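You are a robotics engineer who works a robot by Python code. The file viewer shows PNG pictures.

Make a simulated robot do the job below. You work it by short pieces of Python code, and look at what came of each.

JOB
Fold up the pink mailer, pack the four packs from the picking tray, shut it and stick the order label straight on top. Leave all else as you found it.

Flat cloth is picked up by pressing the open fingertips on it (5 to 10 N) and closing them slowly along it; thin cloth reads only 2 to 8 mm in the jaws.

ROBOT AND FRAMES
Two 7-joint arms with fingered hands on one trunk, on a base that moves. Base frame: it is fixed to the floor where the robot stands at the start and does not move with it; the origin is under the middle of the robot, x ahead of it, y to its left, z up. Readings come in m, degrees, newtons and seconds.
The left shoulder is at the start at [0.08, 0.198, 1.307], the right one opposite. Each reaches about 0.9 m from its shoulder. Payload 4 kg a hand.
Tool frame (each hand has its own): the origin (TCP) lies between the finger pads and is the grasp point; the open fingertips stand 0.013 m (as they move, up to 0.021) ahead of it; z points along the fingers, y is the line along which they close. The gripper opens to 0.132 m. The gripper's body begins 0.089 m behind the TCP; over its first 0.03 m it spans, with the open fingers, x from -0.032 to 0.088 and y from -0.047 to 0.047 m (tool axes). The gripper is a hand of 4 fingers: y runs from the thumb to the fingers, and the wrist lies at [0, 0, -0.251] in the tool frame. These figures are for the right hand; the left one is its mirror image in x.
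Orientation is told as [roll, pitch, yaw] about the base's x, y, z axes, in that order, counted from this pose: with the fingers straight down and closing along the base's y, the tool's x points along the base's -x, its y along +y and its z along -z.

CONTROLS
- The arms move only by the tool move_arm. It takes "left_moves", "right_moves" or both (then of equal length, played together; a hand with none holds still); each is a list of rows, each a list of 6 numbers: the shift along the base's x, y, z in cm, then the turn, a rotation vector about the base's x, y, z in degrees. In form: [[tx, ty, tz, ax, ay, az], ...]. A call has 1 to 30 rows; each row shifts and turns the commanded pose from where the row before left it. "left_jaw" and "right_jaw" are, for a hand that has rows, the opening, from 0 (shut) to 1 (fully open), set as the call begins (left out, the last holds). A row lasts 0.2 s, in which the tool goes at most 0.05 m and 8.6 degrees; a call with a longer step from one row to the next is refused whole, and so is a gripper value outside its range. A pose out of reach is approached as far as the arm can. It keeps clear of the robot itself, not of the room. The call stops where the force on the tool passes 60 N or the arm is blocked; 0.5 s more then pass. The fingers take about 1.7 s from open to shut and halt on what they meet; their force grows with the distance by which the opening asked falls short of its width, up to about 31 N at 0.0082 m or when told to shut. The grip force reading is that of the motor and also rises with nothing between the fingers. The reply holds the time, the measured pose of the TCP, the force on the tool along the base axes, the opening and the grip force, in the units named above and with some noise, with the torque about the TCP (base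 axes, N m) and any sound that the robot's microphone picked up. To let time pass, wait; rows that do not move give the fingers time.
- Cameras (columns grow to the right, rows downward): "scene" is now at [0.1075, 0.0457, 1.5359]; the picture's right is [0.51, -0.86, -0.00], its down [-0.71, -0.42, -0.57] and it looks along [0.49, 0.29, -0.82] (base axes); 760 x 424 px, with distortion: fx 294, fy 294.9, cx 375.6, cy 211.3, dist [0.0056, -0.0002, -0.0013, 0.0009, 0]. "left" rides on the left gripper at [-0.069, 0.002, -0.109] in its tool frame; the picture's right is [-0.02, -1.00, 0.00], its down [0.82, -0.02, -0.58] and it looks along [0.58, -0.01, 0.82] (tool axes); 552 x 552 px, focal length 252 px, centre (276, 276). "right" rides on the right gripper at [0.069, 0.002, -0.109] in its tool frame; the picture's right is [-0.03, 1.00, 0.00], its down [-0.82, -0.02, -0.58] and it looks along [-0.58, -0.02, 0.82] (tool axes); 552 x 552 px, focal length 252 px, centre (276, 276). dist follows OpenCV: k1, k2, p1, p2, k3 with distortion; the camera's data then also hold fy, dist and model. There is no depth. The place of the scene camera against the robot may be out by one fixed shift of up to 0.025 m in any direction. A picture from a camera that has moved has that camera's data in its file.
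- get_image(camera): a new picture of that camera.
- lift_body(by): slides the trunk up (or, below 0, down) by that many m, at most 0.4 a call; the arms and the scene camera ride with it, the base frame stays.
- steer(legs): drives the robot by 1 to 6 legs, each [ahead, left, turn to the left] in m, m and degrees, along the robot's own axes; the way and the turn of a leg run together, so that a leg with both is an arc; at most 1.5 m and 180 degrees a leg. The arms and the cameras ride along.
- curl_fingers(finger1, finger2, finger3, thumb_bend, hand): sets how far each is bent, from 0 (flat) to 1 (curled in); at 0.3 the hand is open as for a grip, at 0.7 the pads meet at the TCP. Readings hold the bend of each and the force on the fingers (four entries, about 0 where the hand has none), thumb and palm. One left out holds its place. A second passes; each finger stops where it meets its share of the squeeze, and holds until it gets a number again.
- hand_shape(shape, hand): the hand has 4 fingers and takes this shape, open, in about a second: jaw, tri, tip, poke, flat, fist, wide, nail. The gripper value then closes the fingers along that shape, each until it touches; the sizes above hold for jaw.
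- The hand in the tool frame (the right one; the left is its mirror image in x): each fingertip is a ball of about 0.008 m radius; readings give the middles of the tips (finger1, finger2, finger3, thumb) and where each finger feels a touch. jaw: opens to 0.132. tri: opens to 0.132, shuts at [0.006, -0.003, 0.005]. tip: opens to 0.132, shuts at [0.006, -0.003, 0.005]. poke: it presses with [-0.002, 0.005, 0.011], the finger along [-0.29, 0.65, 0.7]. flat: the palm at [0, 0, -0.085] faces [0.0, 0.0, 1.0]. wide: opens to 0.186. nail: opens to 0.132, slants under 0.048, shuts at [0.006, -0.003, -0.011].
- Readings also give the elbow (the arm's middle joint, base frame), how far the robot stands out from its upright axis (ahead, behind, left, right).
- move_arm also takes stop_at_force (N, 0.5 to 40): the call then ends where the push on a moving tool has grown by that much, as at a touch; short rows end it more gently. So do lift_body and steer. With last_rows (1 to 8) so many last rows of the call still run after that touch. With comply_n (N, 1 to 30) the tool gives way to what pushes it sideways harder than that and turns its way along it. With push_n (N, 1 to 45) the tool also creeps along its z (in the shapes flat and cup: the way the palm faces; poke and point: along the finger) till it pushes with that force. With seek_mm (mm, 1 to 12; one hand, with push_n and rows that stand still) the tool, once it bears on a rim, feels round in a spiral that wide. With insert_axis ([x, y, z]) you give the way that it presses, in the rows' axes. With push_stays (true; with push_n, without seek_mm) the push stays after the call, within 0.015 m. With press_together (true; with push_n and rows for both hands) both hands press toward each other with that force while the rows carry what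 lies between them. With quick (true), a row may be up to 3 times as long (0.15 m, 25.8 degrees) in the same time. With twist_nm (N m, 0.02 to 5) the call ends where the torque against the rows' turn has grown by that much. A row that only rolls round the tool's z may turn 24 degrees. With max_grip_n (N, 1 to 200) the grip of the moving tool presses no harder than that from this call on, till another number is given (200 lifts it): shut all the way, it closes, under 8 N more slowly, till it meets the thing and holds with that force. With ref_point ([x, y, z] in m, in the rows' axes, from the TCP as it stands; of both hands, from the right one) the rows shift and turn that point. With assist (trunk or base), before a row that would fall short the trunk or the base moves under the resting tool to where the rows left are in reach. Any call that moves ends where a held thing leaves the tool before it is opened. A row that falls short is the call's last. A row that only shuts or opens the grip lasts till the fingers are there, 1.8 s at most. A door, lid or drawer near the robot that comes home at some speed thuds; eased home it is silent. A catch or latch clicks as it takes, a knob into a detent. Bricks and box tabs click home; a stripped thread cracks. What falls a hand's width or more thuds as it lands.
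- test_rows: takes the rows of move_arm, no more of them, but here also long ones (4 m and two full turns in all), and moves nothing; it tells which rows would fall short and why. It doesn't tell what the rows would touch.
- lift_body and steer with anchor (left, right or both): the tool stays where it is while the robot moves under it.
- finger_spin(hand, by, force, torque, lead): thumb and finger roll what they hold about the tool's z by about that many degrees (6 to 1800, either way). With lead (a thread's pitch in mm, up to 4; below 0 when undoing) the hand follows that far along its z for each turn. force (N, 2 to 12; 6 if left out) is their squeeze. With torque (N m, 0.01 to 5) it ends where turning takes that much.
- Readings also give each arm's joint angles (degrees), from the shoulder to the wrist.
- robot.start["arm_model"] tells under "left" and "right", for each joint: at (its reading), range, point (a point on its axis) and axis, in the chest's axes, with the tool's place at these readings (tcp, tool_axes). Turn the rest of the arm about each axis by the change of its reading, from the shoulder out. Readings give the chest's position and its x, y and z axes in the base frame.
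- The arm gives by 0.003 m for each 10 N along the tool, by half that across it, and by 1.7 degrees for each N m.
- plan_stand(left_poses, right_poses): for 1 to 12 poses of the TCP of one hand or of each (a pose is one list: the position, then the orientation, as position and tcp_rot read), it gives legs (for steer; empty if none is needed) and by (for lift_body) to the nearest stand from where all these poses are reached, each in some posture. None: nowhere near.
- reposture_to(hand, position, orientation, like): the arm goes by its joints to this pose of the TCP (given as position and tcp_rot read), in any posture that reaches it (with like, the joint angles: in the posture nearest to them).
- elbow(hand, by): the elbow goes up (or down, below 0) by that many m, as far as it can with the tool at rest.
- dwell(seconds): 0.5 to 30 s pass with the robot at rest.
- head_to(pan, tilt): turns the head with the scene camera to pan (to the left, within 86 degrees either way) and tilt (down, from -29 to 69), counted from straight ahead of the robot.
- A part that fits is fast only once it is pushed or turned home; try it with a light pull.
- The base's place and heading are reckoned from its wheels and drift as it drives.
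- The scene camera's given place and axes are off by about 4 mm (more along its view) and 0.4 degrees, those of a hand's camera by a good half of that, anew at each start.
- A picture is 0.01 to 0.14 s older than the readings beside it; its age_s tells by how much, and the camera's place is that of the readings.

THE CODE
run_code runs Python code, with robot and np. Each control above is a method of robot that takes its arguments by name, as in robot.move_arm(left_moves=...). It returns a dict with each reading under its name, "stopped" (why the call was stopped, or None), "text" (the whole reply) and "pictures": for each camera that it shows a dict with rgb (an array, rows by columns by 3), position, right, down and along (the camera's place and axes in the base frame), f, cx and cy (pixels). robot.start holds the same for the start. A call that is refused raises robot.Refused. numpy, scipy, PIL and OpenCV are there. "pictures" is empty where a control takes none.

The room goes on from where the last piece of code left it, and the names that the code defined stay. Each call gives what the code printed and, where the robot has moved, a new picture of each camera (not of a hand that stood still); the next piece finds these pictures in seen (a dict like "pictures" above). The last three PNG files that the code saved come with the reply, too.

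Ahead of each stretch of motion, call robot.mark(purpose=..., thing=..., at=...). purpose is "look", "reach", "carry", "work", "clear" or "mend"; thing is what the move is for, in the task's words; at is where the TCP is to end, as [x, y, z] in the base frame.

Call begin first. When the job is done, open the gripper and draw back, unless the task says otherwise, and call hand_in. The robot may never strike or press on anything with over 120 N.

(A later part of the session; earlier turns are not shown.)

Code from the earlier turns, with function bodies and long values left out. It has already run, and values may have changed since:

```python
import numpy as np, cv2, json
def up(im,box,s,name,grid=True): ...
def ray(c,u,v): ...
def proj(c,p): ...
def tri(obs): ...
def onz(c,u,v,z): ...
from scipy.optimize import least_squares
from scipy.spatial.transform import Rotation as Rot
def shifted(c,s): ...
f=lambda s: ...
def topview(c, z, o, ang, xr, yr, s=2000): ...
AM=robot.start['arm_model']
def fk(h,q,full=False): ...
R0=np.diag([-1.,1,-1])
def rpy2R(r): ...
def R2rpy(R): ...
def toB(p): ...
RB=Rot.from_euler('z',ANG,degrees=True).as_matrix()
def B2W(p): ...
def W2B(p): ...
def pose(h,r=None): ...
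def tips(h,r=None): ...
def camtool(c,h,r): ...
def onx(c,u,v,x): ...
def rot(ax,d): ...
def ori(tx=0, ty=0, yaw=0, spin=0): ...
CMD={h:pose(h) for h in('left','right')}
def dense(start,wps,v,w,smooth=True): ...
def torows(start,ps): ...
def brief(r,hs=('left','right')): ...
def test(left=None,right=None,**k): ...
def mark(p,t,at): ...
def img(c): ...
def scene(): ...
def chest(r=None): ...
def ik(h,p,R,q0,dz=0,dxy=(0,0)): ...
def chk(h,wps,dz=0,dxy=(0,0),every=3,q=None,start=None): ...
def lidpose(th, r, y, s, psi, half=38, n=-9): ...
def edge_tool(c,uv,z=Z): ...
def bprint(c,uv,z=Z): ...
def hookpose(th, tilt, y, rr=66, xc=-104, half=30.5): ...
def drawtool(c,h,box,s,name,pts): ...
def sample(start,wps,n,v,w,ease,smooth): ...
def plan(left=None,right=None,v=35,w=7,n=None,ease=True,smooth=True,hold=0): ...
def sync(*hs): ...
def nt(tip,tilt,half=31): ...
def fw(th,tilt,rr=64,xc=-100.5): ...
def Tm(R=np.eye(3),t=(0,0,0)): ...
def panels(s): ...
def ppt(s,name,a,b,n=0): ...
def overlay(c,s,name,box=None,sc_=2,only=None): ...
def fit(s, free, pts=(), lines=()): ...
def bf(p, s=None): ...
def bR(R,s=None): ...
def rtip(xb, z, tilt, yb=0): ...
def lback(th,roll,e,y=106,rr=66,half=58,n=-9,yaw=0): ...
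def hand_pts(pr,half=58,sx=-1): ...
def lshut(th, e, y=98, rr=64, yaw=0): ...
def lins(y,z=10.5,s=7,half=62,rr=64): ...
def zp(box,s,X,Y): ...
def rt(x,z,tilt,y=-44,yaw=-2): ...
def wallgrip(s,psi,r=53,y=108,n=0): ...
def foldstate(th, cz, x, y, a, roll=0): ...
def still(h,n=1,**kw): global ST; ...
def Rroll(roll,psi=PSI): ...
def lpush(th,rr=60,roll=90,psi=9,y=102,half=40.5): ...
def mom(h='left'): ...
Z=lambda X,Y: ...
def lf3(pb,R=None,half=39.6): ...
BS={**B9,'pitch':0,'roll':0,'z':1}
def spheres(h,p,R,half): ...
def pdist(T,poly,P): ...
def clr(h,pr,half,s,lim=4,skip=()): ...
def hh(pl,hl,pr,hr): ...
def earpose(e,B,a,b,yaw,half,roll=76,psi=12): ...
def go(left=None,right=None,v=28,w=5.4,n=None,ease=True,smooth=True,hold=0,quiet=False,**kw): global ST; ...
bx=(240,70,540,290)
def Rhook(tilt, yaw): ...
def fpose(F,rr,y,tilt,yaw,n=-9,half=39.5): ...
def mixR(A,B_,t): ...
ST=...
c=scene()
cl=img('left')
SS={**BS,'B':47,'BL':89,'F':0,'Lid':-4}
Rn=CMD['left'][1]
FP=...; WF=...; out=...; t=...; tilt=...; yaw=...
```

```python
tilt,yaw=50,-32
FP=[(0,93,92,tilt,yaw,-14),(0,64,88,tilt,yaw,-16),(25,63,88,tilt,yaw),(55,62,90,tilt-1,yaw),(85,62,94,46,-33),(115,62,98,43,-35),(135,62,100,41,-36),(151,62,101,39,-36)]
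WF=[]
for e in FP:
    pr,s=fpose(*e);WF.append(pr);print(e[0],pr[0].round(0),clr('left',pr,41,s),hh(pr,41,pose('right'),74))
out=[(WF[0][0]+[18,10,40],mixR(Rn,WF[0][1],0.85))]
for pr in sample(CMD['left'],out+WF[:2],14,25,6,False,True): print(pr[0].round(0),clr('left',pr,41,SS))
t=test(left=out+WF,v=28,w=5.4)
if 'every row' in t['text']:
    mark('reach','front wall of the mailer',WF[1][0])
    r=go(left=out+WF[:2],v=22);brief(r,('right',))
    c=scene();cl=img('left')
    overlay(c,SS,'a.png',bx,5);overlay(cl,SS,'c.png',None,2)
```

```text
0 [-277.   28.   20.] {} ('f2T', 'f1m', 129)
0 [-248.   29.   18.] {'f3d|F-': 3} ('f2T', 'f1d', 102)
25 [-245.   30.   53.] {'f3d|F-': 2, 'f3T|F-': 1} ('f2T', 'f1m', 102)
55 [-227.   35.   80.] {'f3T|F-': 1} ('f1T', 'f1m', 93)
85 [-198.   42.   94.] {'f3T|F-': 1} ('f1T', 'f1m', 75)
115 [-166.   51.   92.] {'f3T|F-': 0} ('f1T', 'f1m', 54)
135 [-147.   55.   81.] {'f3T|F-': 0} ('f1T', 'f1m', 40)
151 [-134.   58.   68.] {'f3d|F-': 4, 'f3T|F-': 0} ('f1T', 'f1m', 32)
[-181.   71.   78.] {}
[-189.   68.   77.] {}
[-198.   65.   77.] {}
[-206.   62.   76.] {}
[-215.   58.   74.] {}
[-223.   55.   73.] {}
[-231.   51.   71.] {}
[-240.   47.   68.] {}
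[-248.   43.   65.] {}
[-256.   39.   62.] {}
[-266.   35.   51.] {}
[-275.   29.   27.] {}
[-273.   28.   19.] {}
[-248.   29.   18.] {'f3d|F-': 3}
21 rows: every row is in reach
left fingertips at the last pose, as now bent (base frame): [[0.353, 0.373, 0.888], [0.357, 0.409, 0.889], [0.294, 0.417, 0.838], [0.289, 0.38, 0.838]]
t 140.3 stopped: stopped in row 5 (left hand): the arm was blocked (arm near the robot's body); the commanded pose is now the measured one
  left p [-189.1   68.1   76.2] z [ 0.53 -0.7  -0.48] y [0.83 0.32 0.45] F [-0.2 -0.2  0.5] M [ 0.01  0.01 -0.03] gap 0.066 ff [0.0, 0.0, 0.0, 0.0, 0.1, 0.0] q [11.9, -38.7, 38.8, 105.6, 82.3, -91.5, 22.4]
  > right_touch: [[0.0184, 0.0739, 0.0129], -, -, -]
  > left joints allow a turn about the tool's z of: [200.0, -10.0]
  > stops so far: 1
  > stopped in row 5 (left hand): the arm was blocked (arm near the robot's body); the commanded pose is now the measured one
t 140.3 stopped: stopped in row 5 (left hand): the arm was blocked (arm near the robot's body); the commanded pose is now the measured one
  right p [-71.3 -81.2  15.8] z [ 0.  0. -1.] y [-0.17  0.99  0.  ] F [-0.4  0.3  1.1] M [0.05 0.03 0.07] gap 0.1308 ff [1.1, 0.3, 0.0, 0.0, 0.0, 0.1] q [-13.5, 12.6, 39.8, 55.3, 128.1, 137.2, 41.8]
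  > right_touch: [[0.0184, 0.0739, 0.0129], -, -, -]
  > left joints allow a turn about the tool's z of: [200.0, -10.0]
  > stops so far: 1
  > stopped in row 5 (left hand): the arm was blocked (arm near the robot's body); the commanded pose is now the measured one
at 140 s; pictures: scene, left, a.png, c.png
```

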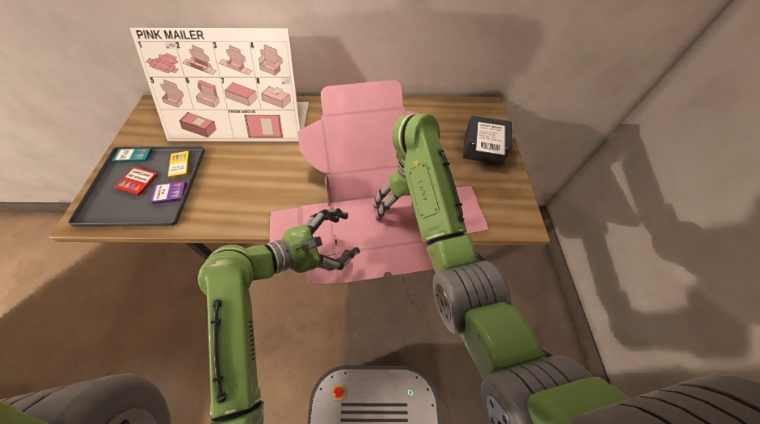

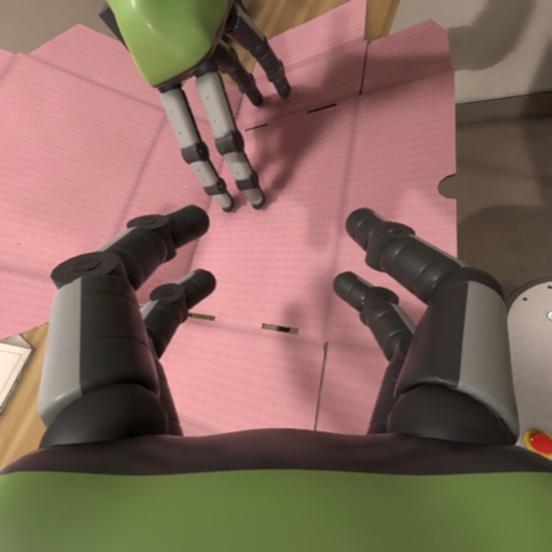

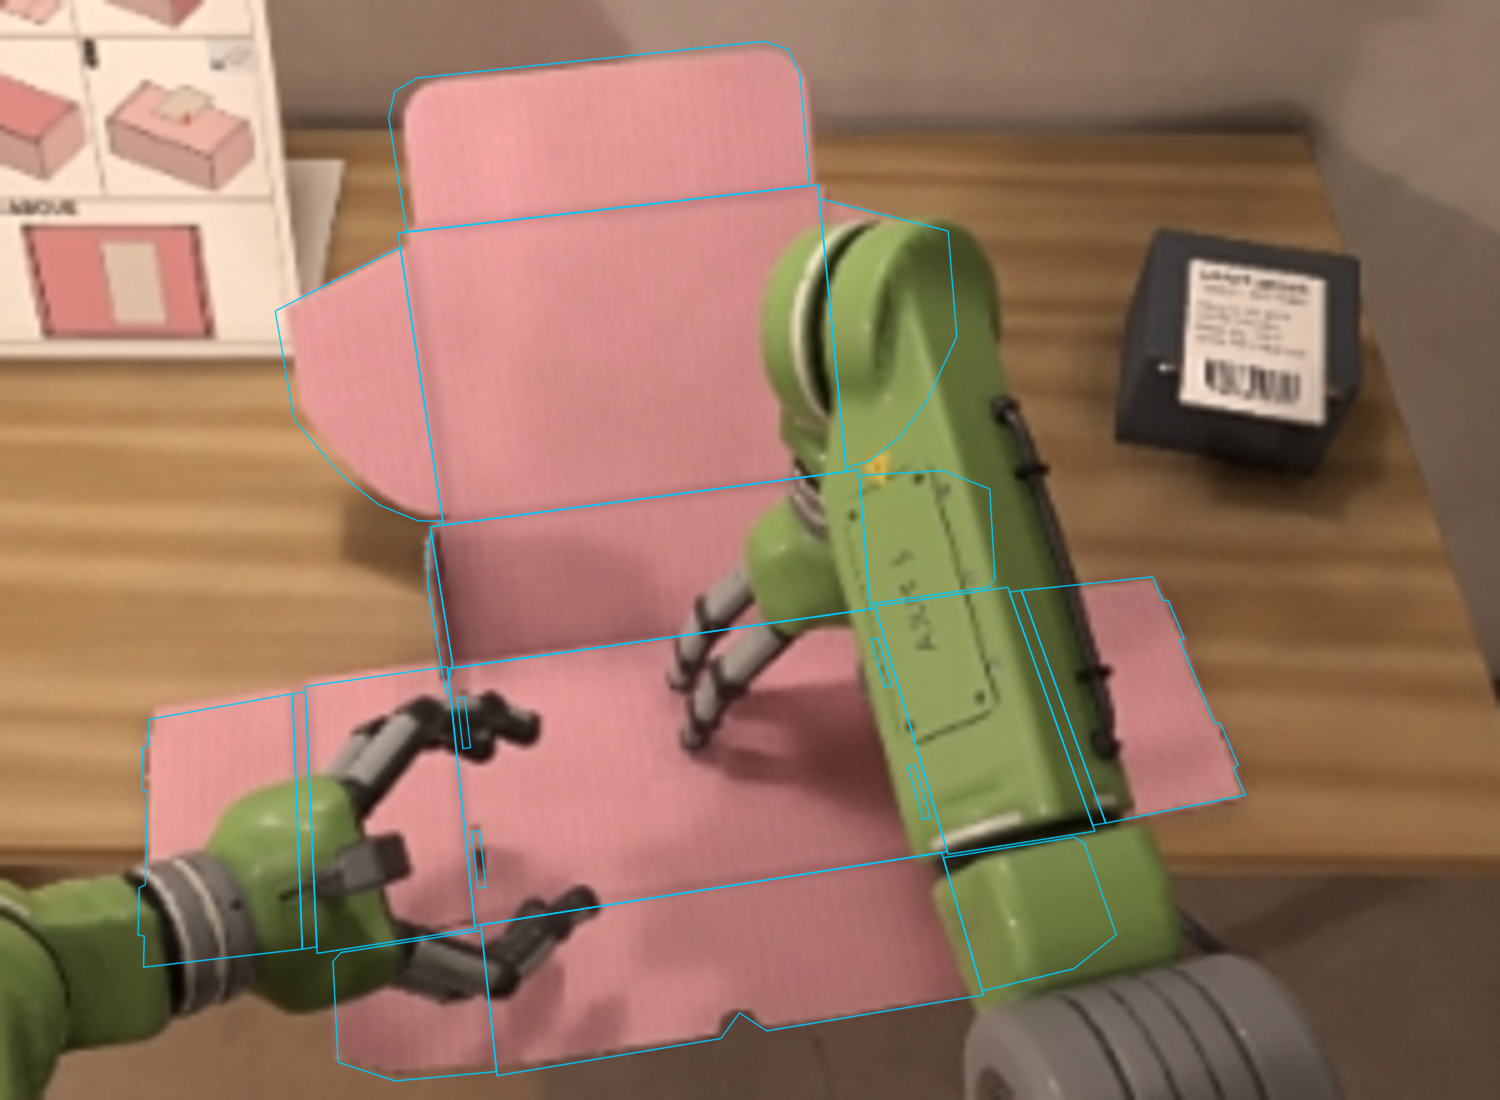

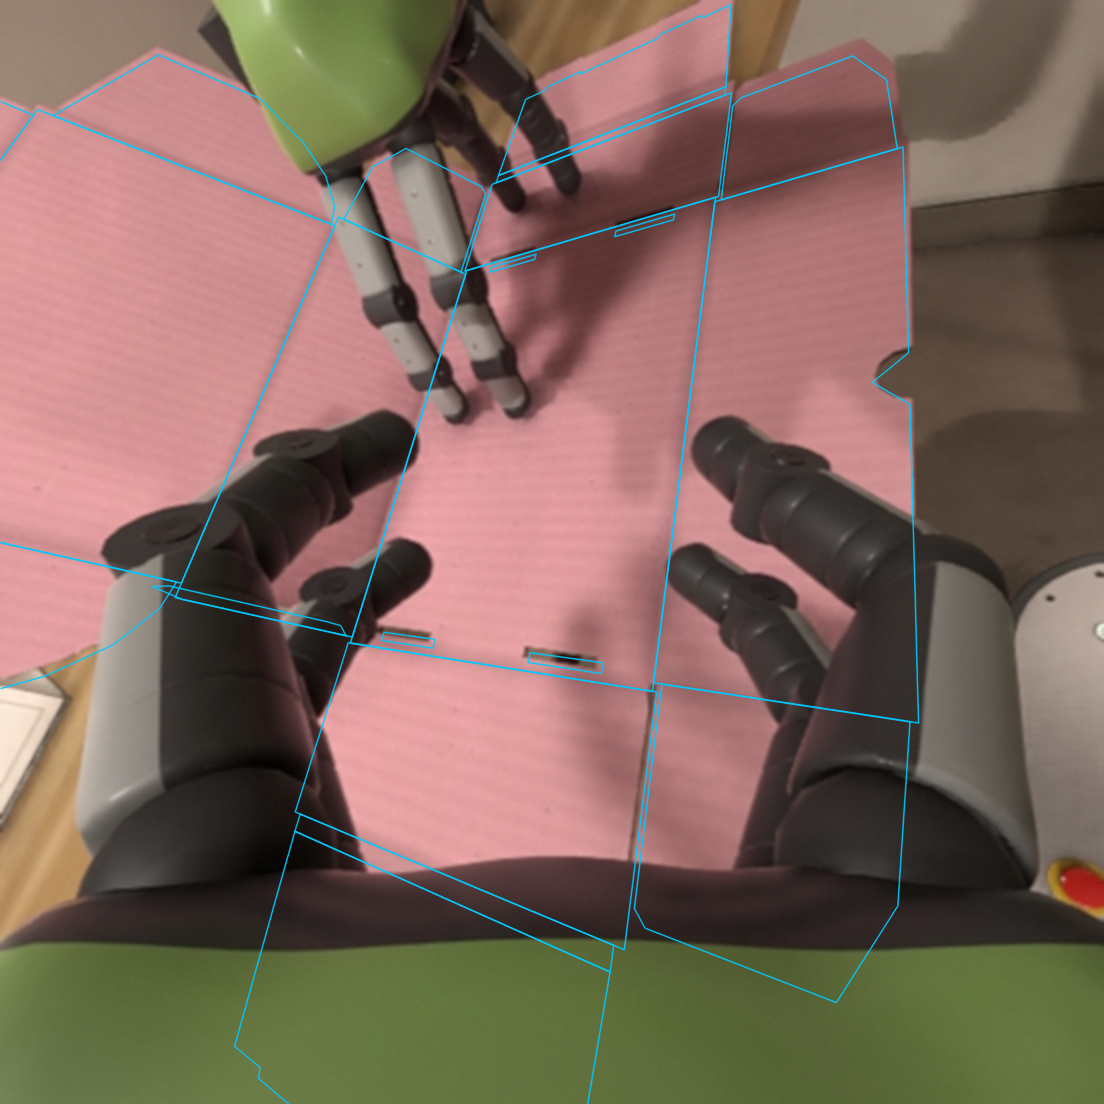

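```python
def ike(h,p,R,q0,ey=None,ez=None):
    c,A=chest();T=A.T@(B2W(p)-c);Q=A.T@RB@R
    lo,hi=np.array(AM[h]['range']).T
    q0=np.clip(np.array(q0,float),lo+3.01,hi-3.01)
    def f(q):
        t,a,pts=fk(h,q,True);e=W2B(c+A@pts[3])
        return np.r_[(t-T)*1000,Rot.from_matrix(a@Q.T).as_rotvec(degrees=True)*3,(q-q0)*0.01,0 if ey is None else (e[1]-ey)*0.05,0 if ez is None else (e[2]-ez)*0.05]
    s=least_squares(f,q0,bounds=(lo+3,hi-3));t,a,pts=fk(h,s.x,True)
    return s.x,np.linalg.norm(s.fun[:6]),W2B(c+A@pts[3])
def fkB(h,q):
    c,A=chest();t,a=fk(h,q);return W2B(c+A@t),RB.T@A@a
print(np.array(AM['left']['range']))
sync('left','right')
q0=np.array(ST['left_joint angles']);print(W2B(ST['left_elbow']))
for ey in(240,280,320):
    q,e,el=ike('left',*out[0],q0,ey);print(q.round(0),round(e,2),el.round(0))
    for t in(.25,.5,.75):
        pr=fkB('left',q0+(q-q0)*t);print('   ',pr[0].round(0),clr('left',pr,41,SS,10))
```

```text
[[-107.  107.]
 [ -66.  124.]
 [ -26.   95.]
 [   2.  147.]
 [-164.  164.]
 [-164.  164.]
 [-172.  172.]]
[-621.8584  185.0769  149.1   ]
[-27. -38.   7. 140.  21. -70.  29.] 0.14 [-695.  267.  153.]
    [-213.   49.   49.] {'f3d|F+': 6, 'f3T|F+': 5}
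    [-233.   41.   36.] {'f3m|F+': 5, 'f3d|F+': -7, 'f3T|F-': -9, 'thT|F+': 8}
    [-248.   39.   40.] {'f3d|F+': -4, 'f3T|F+': -6, 'thT|F+': 10}
[-27. -58.  38. 122.  18. -62.  26.] 0.04 [-700.  270.  188.]
    [-213.   50.   51.] {'f3d|F+': 8, 'f3T|F+': 7}
    [-233.   42.   38.] {'f3m|F+': 7, 'f3d|F+': -5, 'f3T|F+': -7}
    [-248.   41.   41.] {'f3d|F+': -3, 'f3T|F+': -5}
[-27. -63.  46. 118.  17. -59.  25.] 0.23 [-701.  271.  201.]
    [-213.   50.   51.] {'f3d|F+': 8, 'f3T|F+': 6}
    [-233.   43.   38.] {'f3m|F+': 7, 'f3d|F+': -6, 'f3T|F+': -8}
    [-248.   42.   41.] {'f3d|F+': -3, 'f3T|F+': -5}
at 140 s; pictures: none, as the robot has not moved
```

```python
def repost(h,p,R,like=None):
    global ST
    rpy=Rot.from_matrix(RB@R@R0.T).as_euler('xyz',degrees=True)
    kw={} if like is None else {'like':[float(x) for x in like]}
    r=robot.reposture_to(hand=h,position=[float(x) for x in B2W(p)],orientation=[float(x) for x in rpy],**kw);ST=r;sync(h);brief(r,(h,));return r
tg=(out[0][0]+[0,0,34],out[0][1])
q,e,el=ike('left',*tg,q0,270);print(q.round(0),round(e,2),el.round(0))
ok=True
for t in(.2,.4,.6,.8):
    pr=fkB('left',q0+(q-q0)*t);cc=clr('left',pr,41,SS,6);print('   ',pr[0].round(0),cc);ok&=not cc
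if ok:
    mark('reach','front wall of the mailer',WF[1][0])
    r=repost('left',*tg,like=q);print(W2B(ST['left_elbow']))
    t=test(left=[(WF[0][0]+[2,2,30],WF[0][1])]+WF,v=22,w=5.4)
```

```text
[-27. -56.  38. 128.  21. -71.  29.] 0.01 [-694.  267.  184.]
    [-210.   51.   62.] {}
    [-227.   43.   56.] {}
    [-240.   39.   59.] {}
    [-251.   39.   71.] {}
t 142.2 stopped: None
  left p [-257.6   37.9   93.7] z [ 0.67 -0.37 -0.64] y [ 0.65 -0.13  0.75] F [0.  0.  0.3] M [ 0.05  0.   -0.03] gap 0.066 ff [0.0, 0.1, 0.0, 0.1, 0.1, 0.0] q [-27.2, -55.3, 36.6, 129.4, 21.5, -71.2, 29.4]
  > right_touch: [-, [-0.0188, 0.0739, 0.013], -, -]
  > stops so far: 1
[-694.7728  267.8951  184.5   ]
15 rows: every row is in reach
left fingertips at the last pose, as now bent (base frame): [[0.351, 0.374, 0.889], [0.356, 0.409, 0.891], [0.293, 0.417, 0.839], [0.288, 0.381, 0.839]]
at 142 s; pictures: scene, left
```

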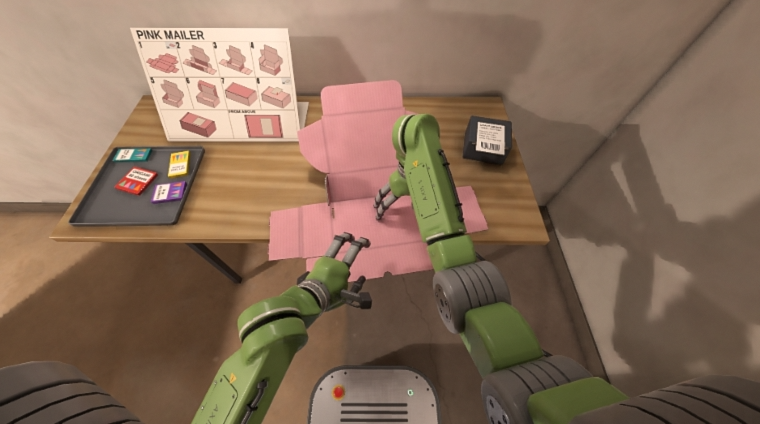

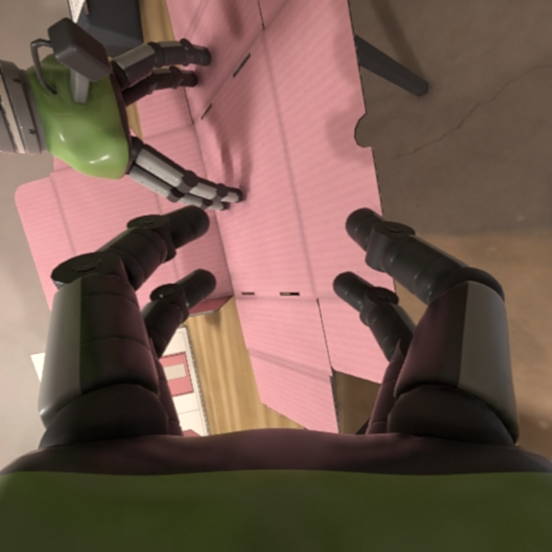

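```python
sync('right');p,R=CMD['right']
r=go(left=[(WF[0][0]+[2,2,30],WF[0][1])]+WF[:2],right=[(p+[0,0,-10.5],R)],v=20)
c=scene();cl=img('left')
overlay(c,SS,'a.png',bx,5);overlay(cl,SS,'c.png',None,2)
```

```text
t 145.0 stopped: None
  left p [-251.4   29.6   18.2] z [ 0.72 -0.28 -0.64] y [ 0.59 -0.24  0.77] F [ 0.3 -0.2 -0.3] M [-0.   -0.03  0.02] gap 0.066 ff [0.0, 0.0, 0.1, 0.1, 0.1, 0.0] q [-37.4, -48.4, 28.3, 118.9, 0.4, -59.2, 35.7]
  right p [-71.1 -79.9  14.9] z [ 0.01 -0.   -1.  ] y [-0.17  0.99 -0.  ] F [-3.3 -1.3 17.6] M [-0.04  0.17  0.08] gap 0.1322 ff [5.6, 3.2, 2.5, 0.1, 6.4, 0.0] q [-13.6, 12.6, 40.4, 53.4, 130.0, 134.4, 43.8]
  > right_touch: [[0.0187, 0.0764, 0.011], [-0.019, 0.0733, 0.0115], [-0.0181, -0.0755, 0.0105], [0.0191, -0.0778, 0.0108]]
  > left joints allow a turn about the tool's z of: [200.0, -130.0]
  > right joints allow a turn about the tool's z of: [130.0, -230.0]
  > stops so far: 1
at 145 s; pictures: scene, left, a.png, c.png
```

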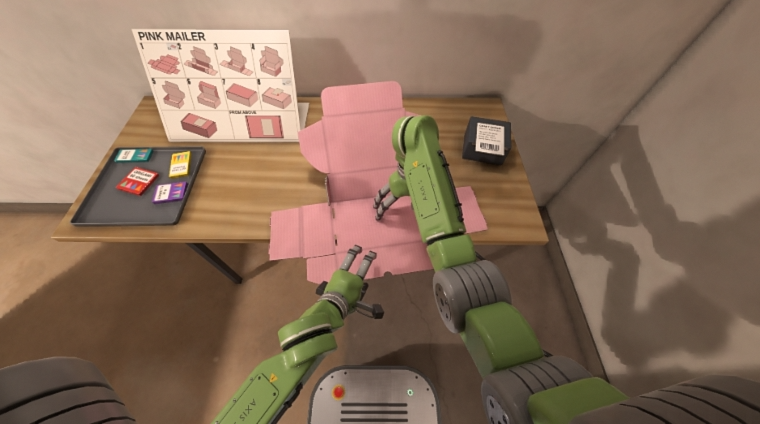

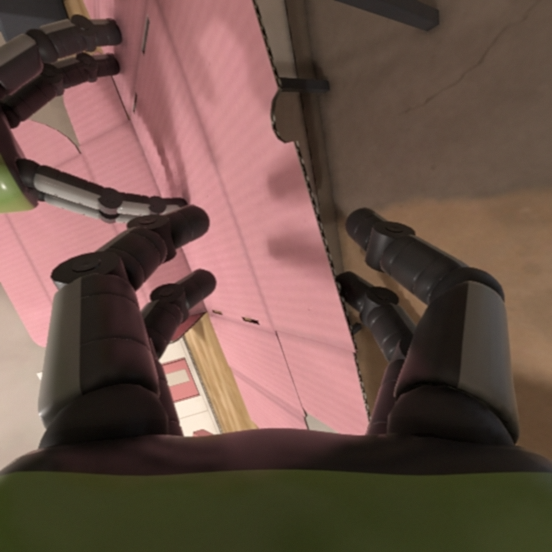

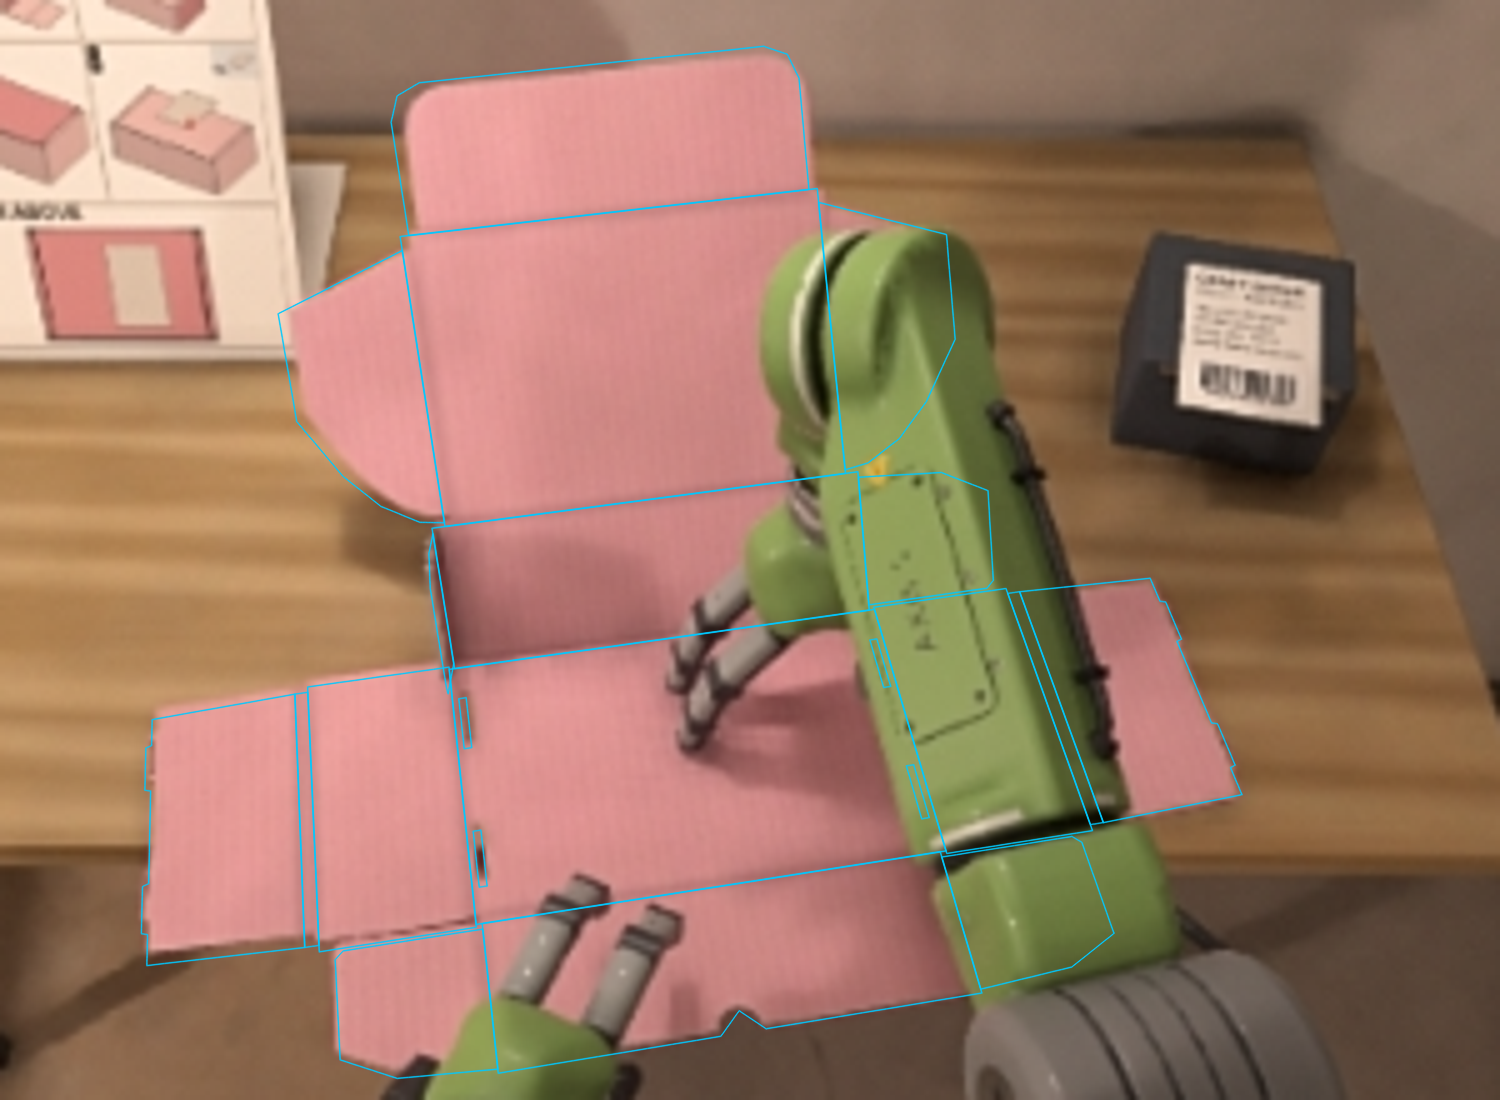

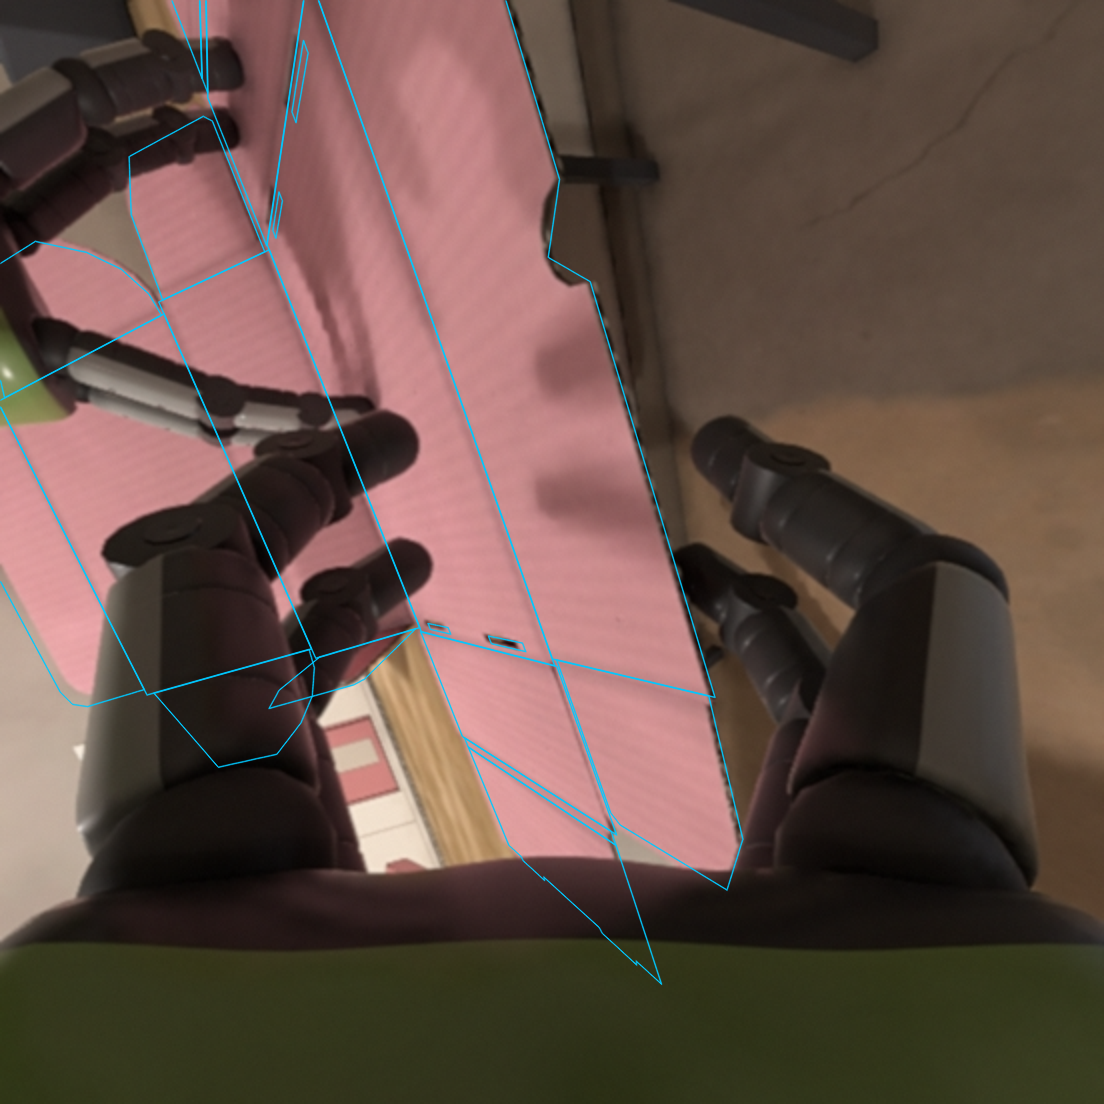

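```python
p,R=CMD['right']
mark('work','front wall of the mailer',WF[-1][0])
r=go(left=WF[2:5],right=[(p+[0,0,-3],R)],v=16,w=5)
if not r['stopped'] and 0.3<r['left_finger forces'][2]<6:
    r=go(left=WF[5:],v=13,w=5)
c=scene();cl=img('left');cr=img('right')
S={**SS,'F':151}
overlay(c,S,'a.png',bx,5);overlay(cl,S,'c.png',None,2);overlay(cr,S,'d.png',None,2)
```

```text
t 147.3 stopped: None
  left p [-201.8   43.2   93.9] z [ 0.66 -0.28 -0.69] y [ 0.64 -0.27  0.72] F [-2.2 -0.9 -2.9] M [-0.12  0.11  0.09] gap 0.0661 ff [0.1, 0.0, 3.9, 0.1, 0.1, 0.0] q [-24.3, -43.7, 43.2, 118.0, 23.4, -84.8, 25.9]
  right p [-69.9 -80.9  13.1] z [ 0.01  0.   -1.  ] y [-0.16  0.99 -0.  ] F [-1.   0.4 22.4] M [-0.09  0.16 -0.31] gap 0.132 ff [6.7, 4.0, 3.5, 0.0, 8.2, 0.0] q [-13.6, 12.9, 40.0, 53.5, 130.1, 134.0, 44.7]
  > left_touch: [-, -, [0.021, -0.0368, 0.0077], -]
  > right_touch: [[0.0193, 0.077, 0.0105], [-0.0182, 0.0747, 0.0109], [-0.018, -0.0742, 0.0112], [0.0202, -0.0783, 0.0105]]
  > left joints allow a turn about the tool's z of: [200.0, -150.0]
  > right joints allow a turn about the tool's z of: [130.0, -230.0]
  > stops so far: 1
t 149.5 stopped: None
  left p [-139.2   57.3   74.9] z [ 0.57 -0.27 -0.78] y [ 0.7  -0.34  0.63] F [-9.5 -3.3  9.8] M [0.18 0.38 0.34] gap 0.0648 ff [0.0, 0.1, 14.6, 0.1, 0.0, 0.0] q [-14.9, -30.4, 47.9, 101.1, 35.9, -96.7, 19.5]
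  > left_touch: [-, -, [0.0226, -0.0373, 0.0128], -]
  > right_touch: [[0.0199, 0.0765, 0.0113], [-0.0179, 0.0751, 0.0119], [-0.0185, -0.0739, 0.0121], [0.0204, -0.0775, 0.0116]]
  > left joints allow a turn about the tool's z of: [190.0, -160.0]
  > stops so far: 1
at 150 s; pictures: scene, left, a.png, c.png, d.png
```

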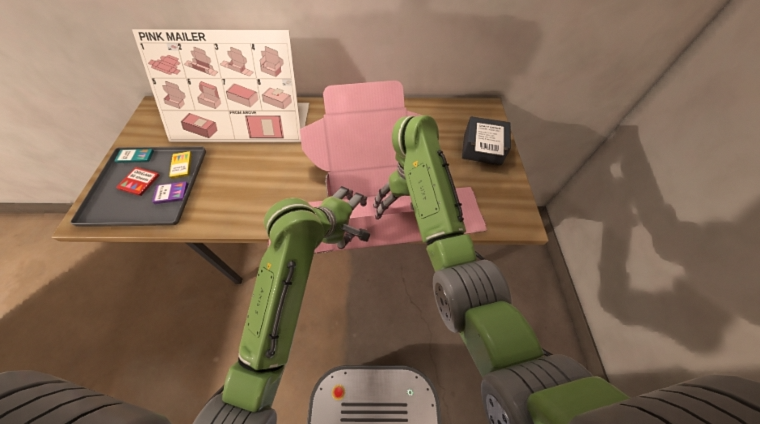

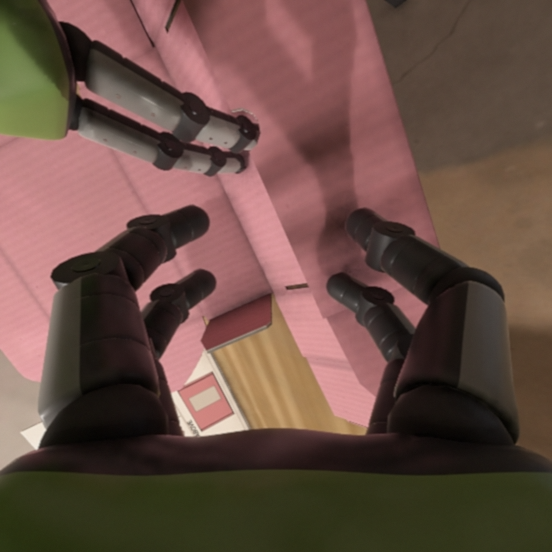

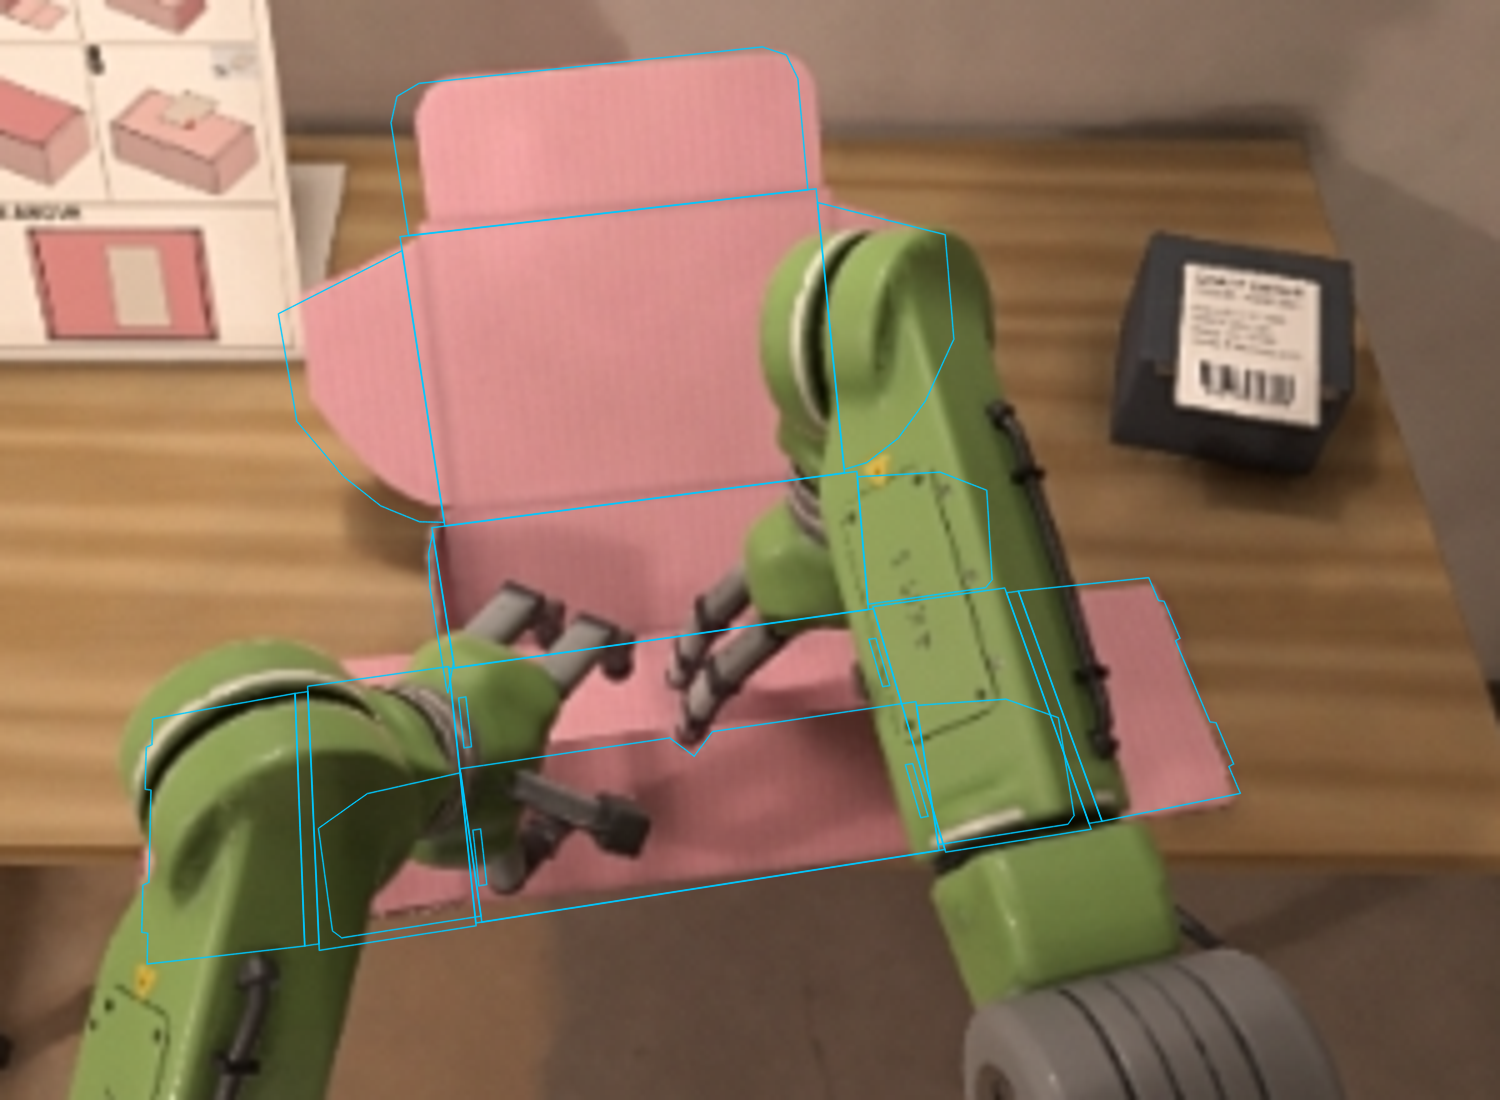

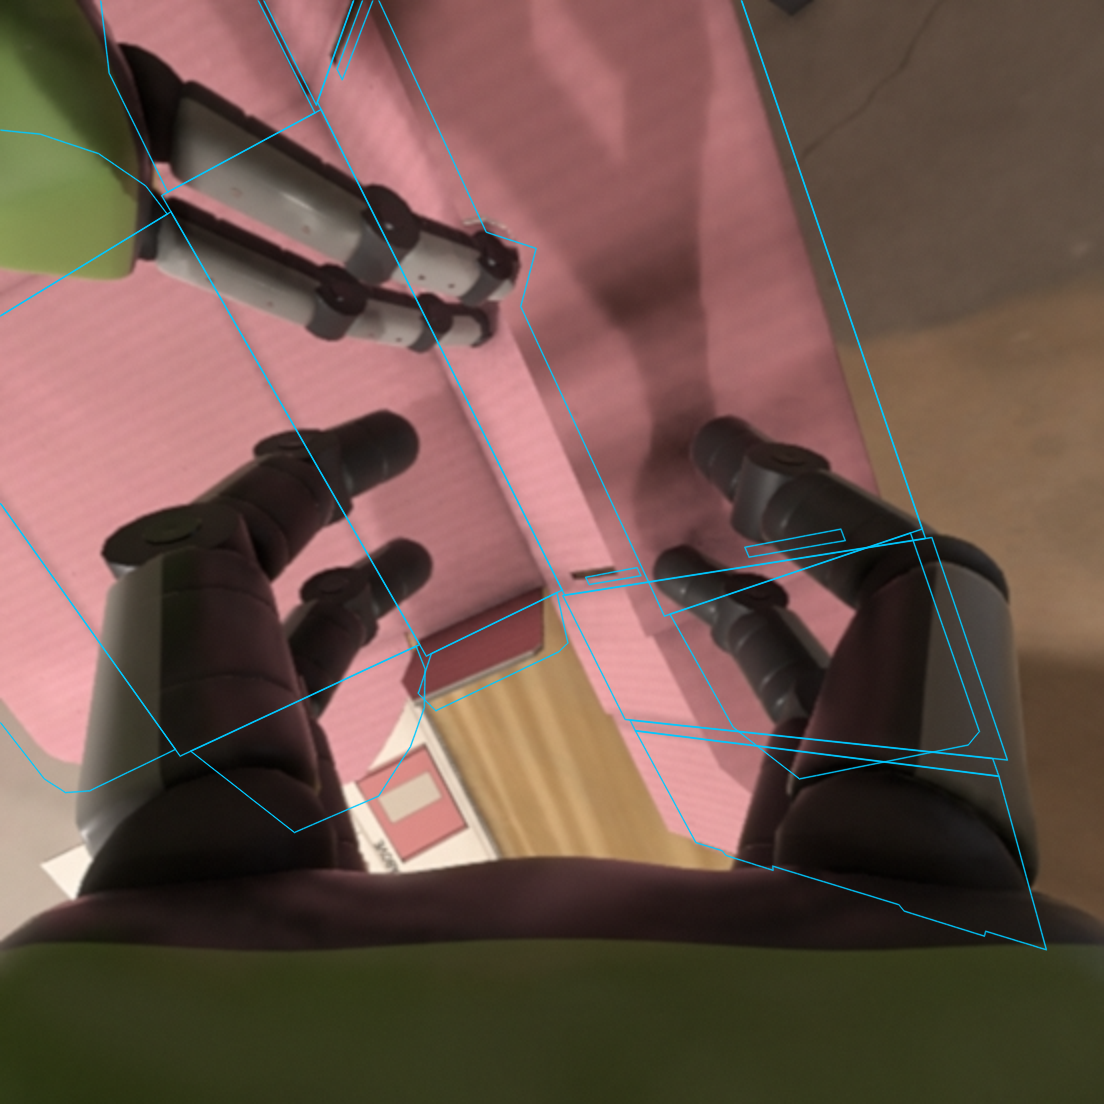

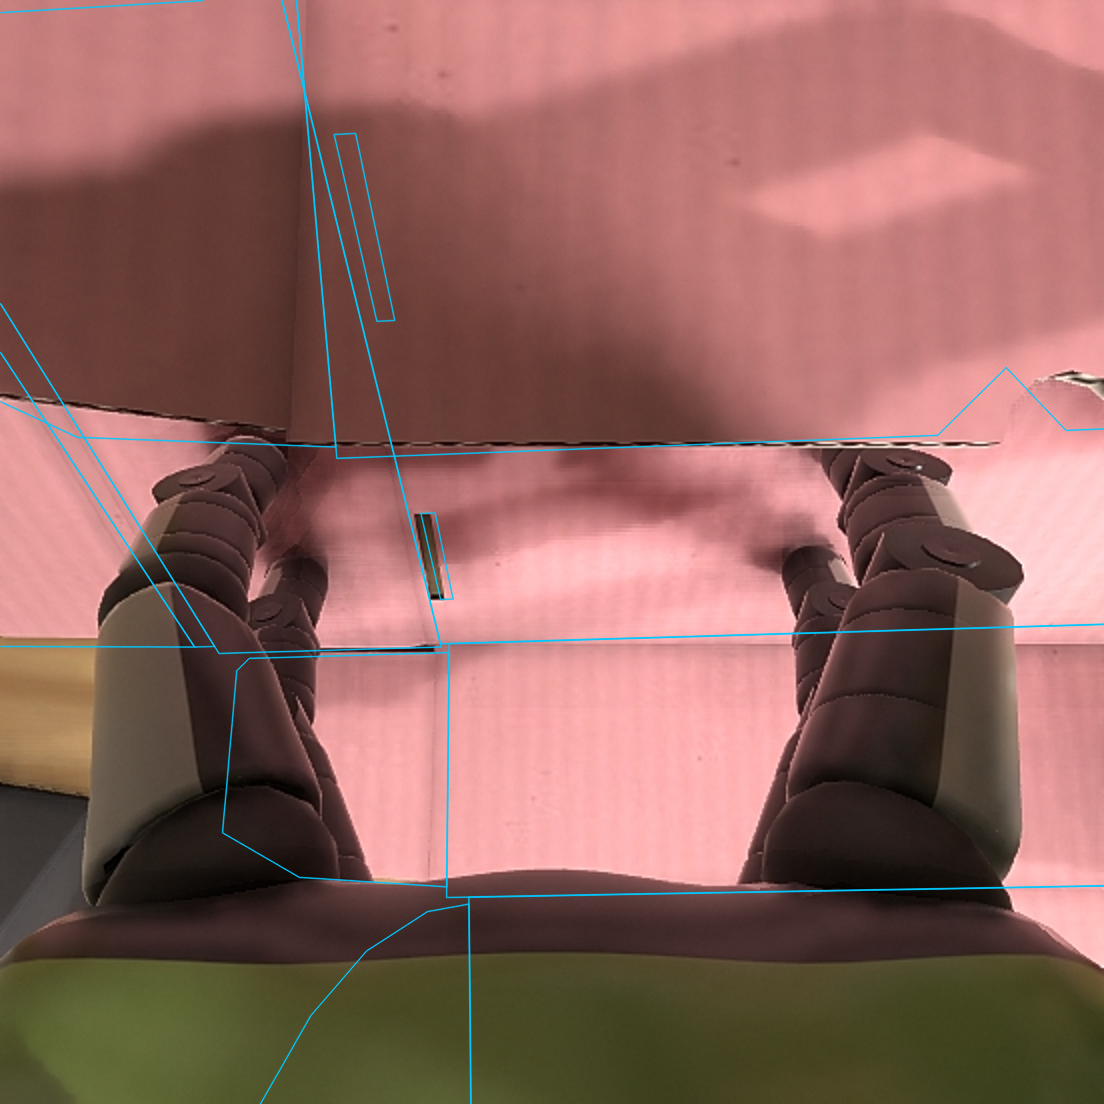

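```python
W=[fpose(*e)[0] for e in[(115,62,98,43,-35),(85,62,96,44,-35),(55,64,98,44,-38)]]
W.append((W[-1][0]+bR(np.eye(3))@[-22,8,4],W[-1][1]))
mark('clear','front wall of the mailer',W[-1][0])
t=test(left=W,v=22)
r=go(left=W,v=22);brief(r,('right',))
c=scene();cl=img('left');cr=img('right')
S={**SS,'F':75,'a':8.2,'x':-104,'y':-10}
overlay(c,S,'a.png',bx,5);overlay(cl,S,'c.png',None,2);overlay(cr,S,'d.png',None,2)
```

```text
8 rows: every row is in reach
left fingertips at the last pose, as now bent (base frame): [[0.242, 0.32, 0.907], [0.247, 0.356, 0.909], [0.191, 0.365, 0.855], [0.183, 0.329, 0.852]]
t 151.6 stopped: None
  left p [-254.1   44.1   82.8] z [ 0.62 -0.32 -0.72] y [ 0.63 -0.34  0.69] F [ 0.3 -0.3  1.1] M [-0.   -0.03  0.  ] gap 0.0665 ff [0.0, 0.0, 0.0, 0.0, 0.0, 0.1] q [-26.2, -53.0, 41.6, 124.4, 24.6, -81.8, 21.4]
  > right_touch: [[0.0204, 0.0767, 0.0113], [-0.0177, 0.0728, 0.0117], [-0.017, -0.0754, 0.0114], [0.0198, -0.078, 0.0103]]
  > left joints allow a turn about the tool's z of: [190.0, -150.0]
  > stops so far: 1
t 151.6 stopped: None
  right p [-69.8 -80.9  13.4] z [ 0.01  0.   -1.  ] y [-0.16  0.99  0.  ] F [-1.1 -0.5 22.4] M [ 0.15  0.24 -0.28] gap 0.1302 ff [10.5, 1.7, 3.9, 0.1, 6.2, 0.1] q [-13.4, 12.9, 40.0, 53.5, 130.4, 134.1, 44.5]
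  > right_touch: [[0.0204, 0.0767, 0.0113], [-0.0177, 0.0728, 0.0117], [-0.017, -0.0754, 0.0114], [0.0198, -0.078, 0.0103]]
  > left joints allow a turn about the tool's z of: [190.0, -150.0]
  > stops so far: 1
at 152 s; pictures: scene, left, a.png, c.png, d.png
```

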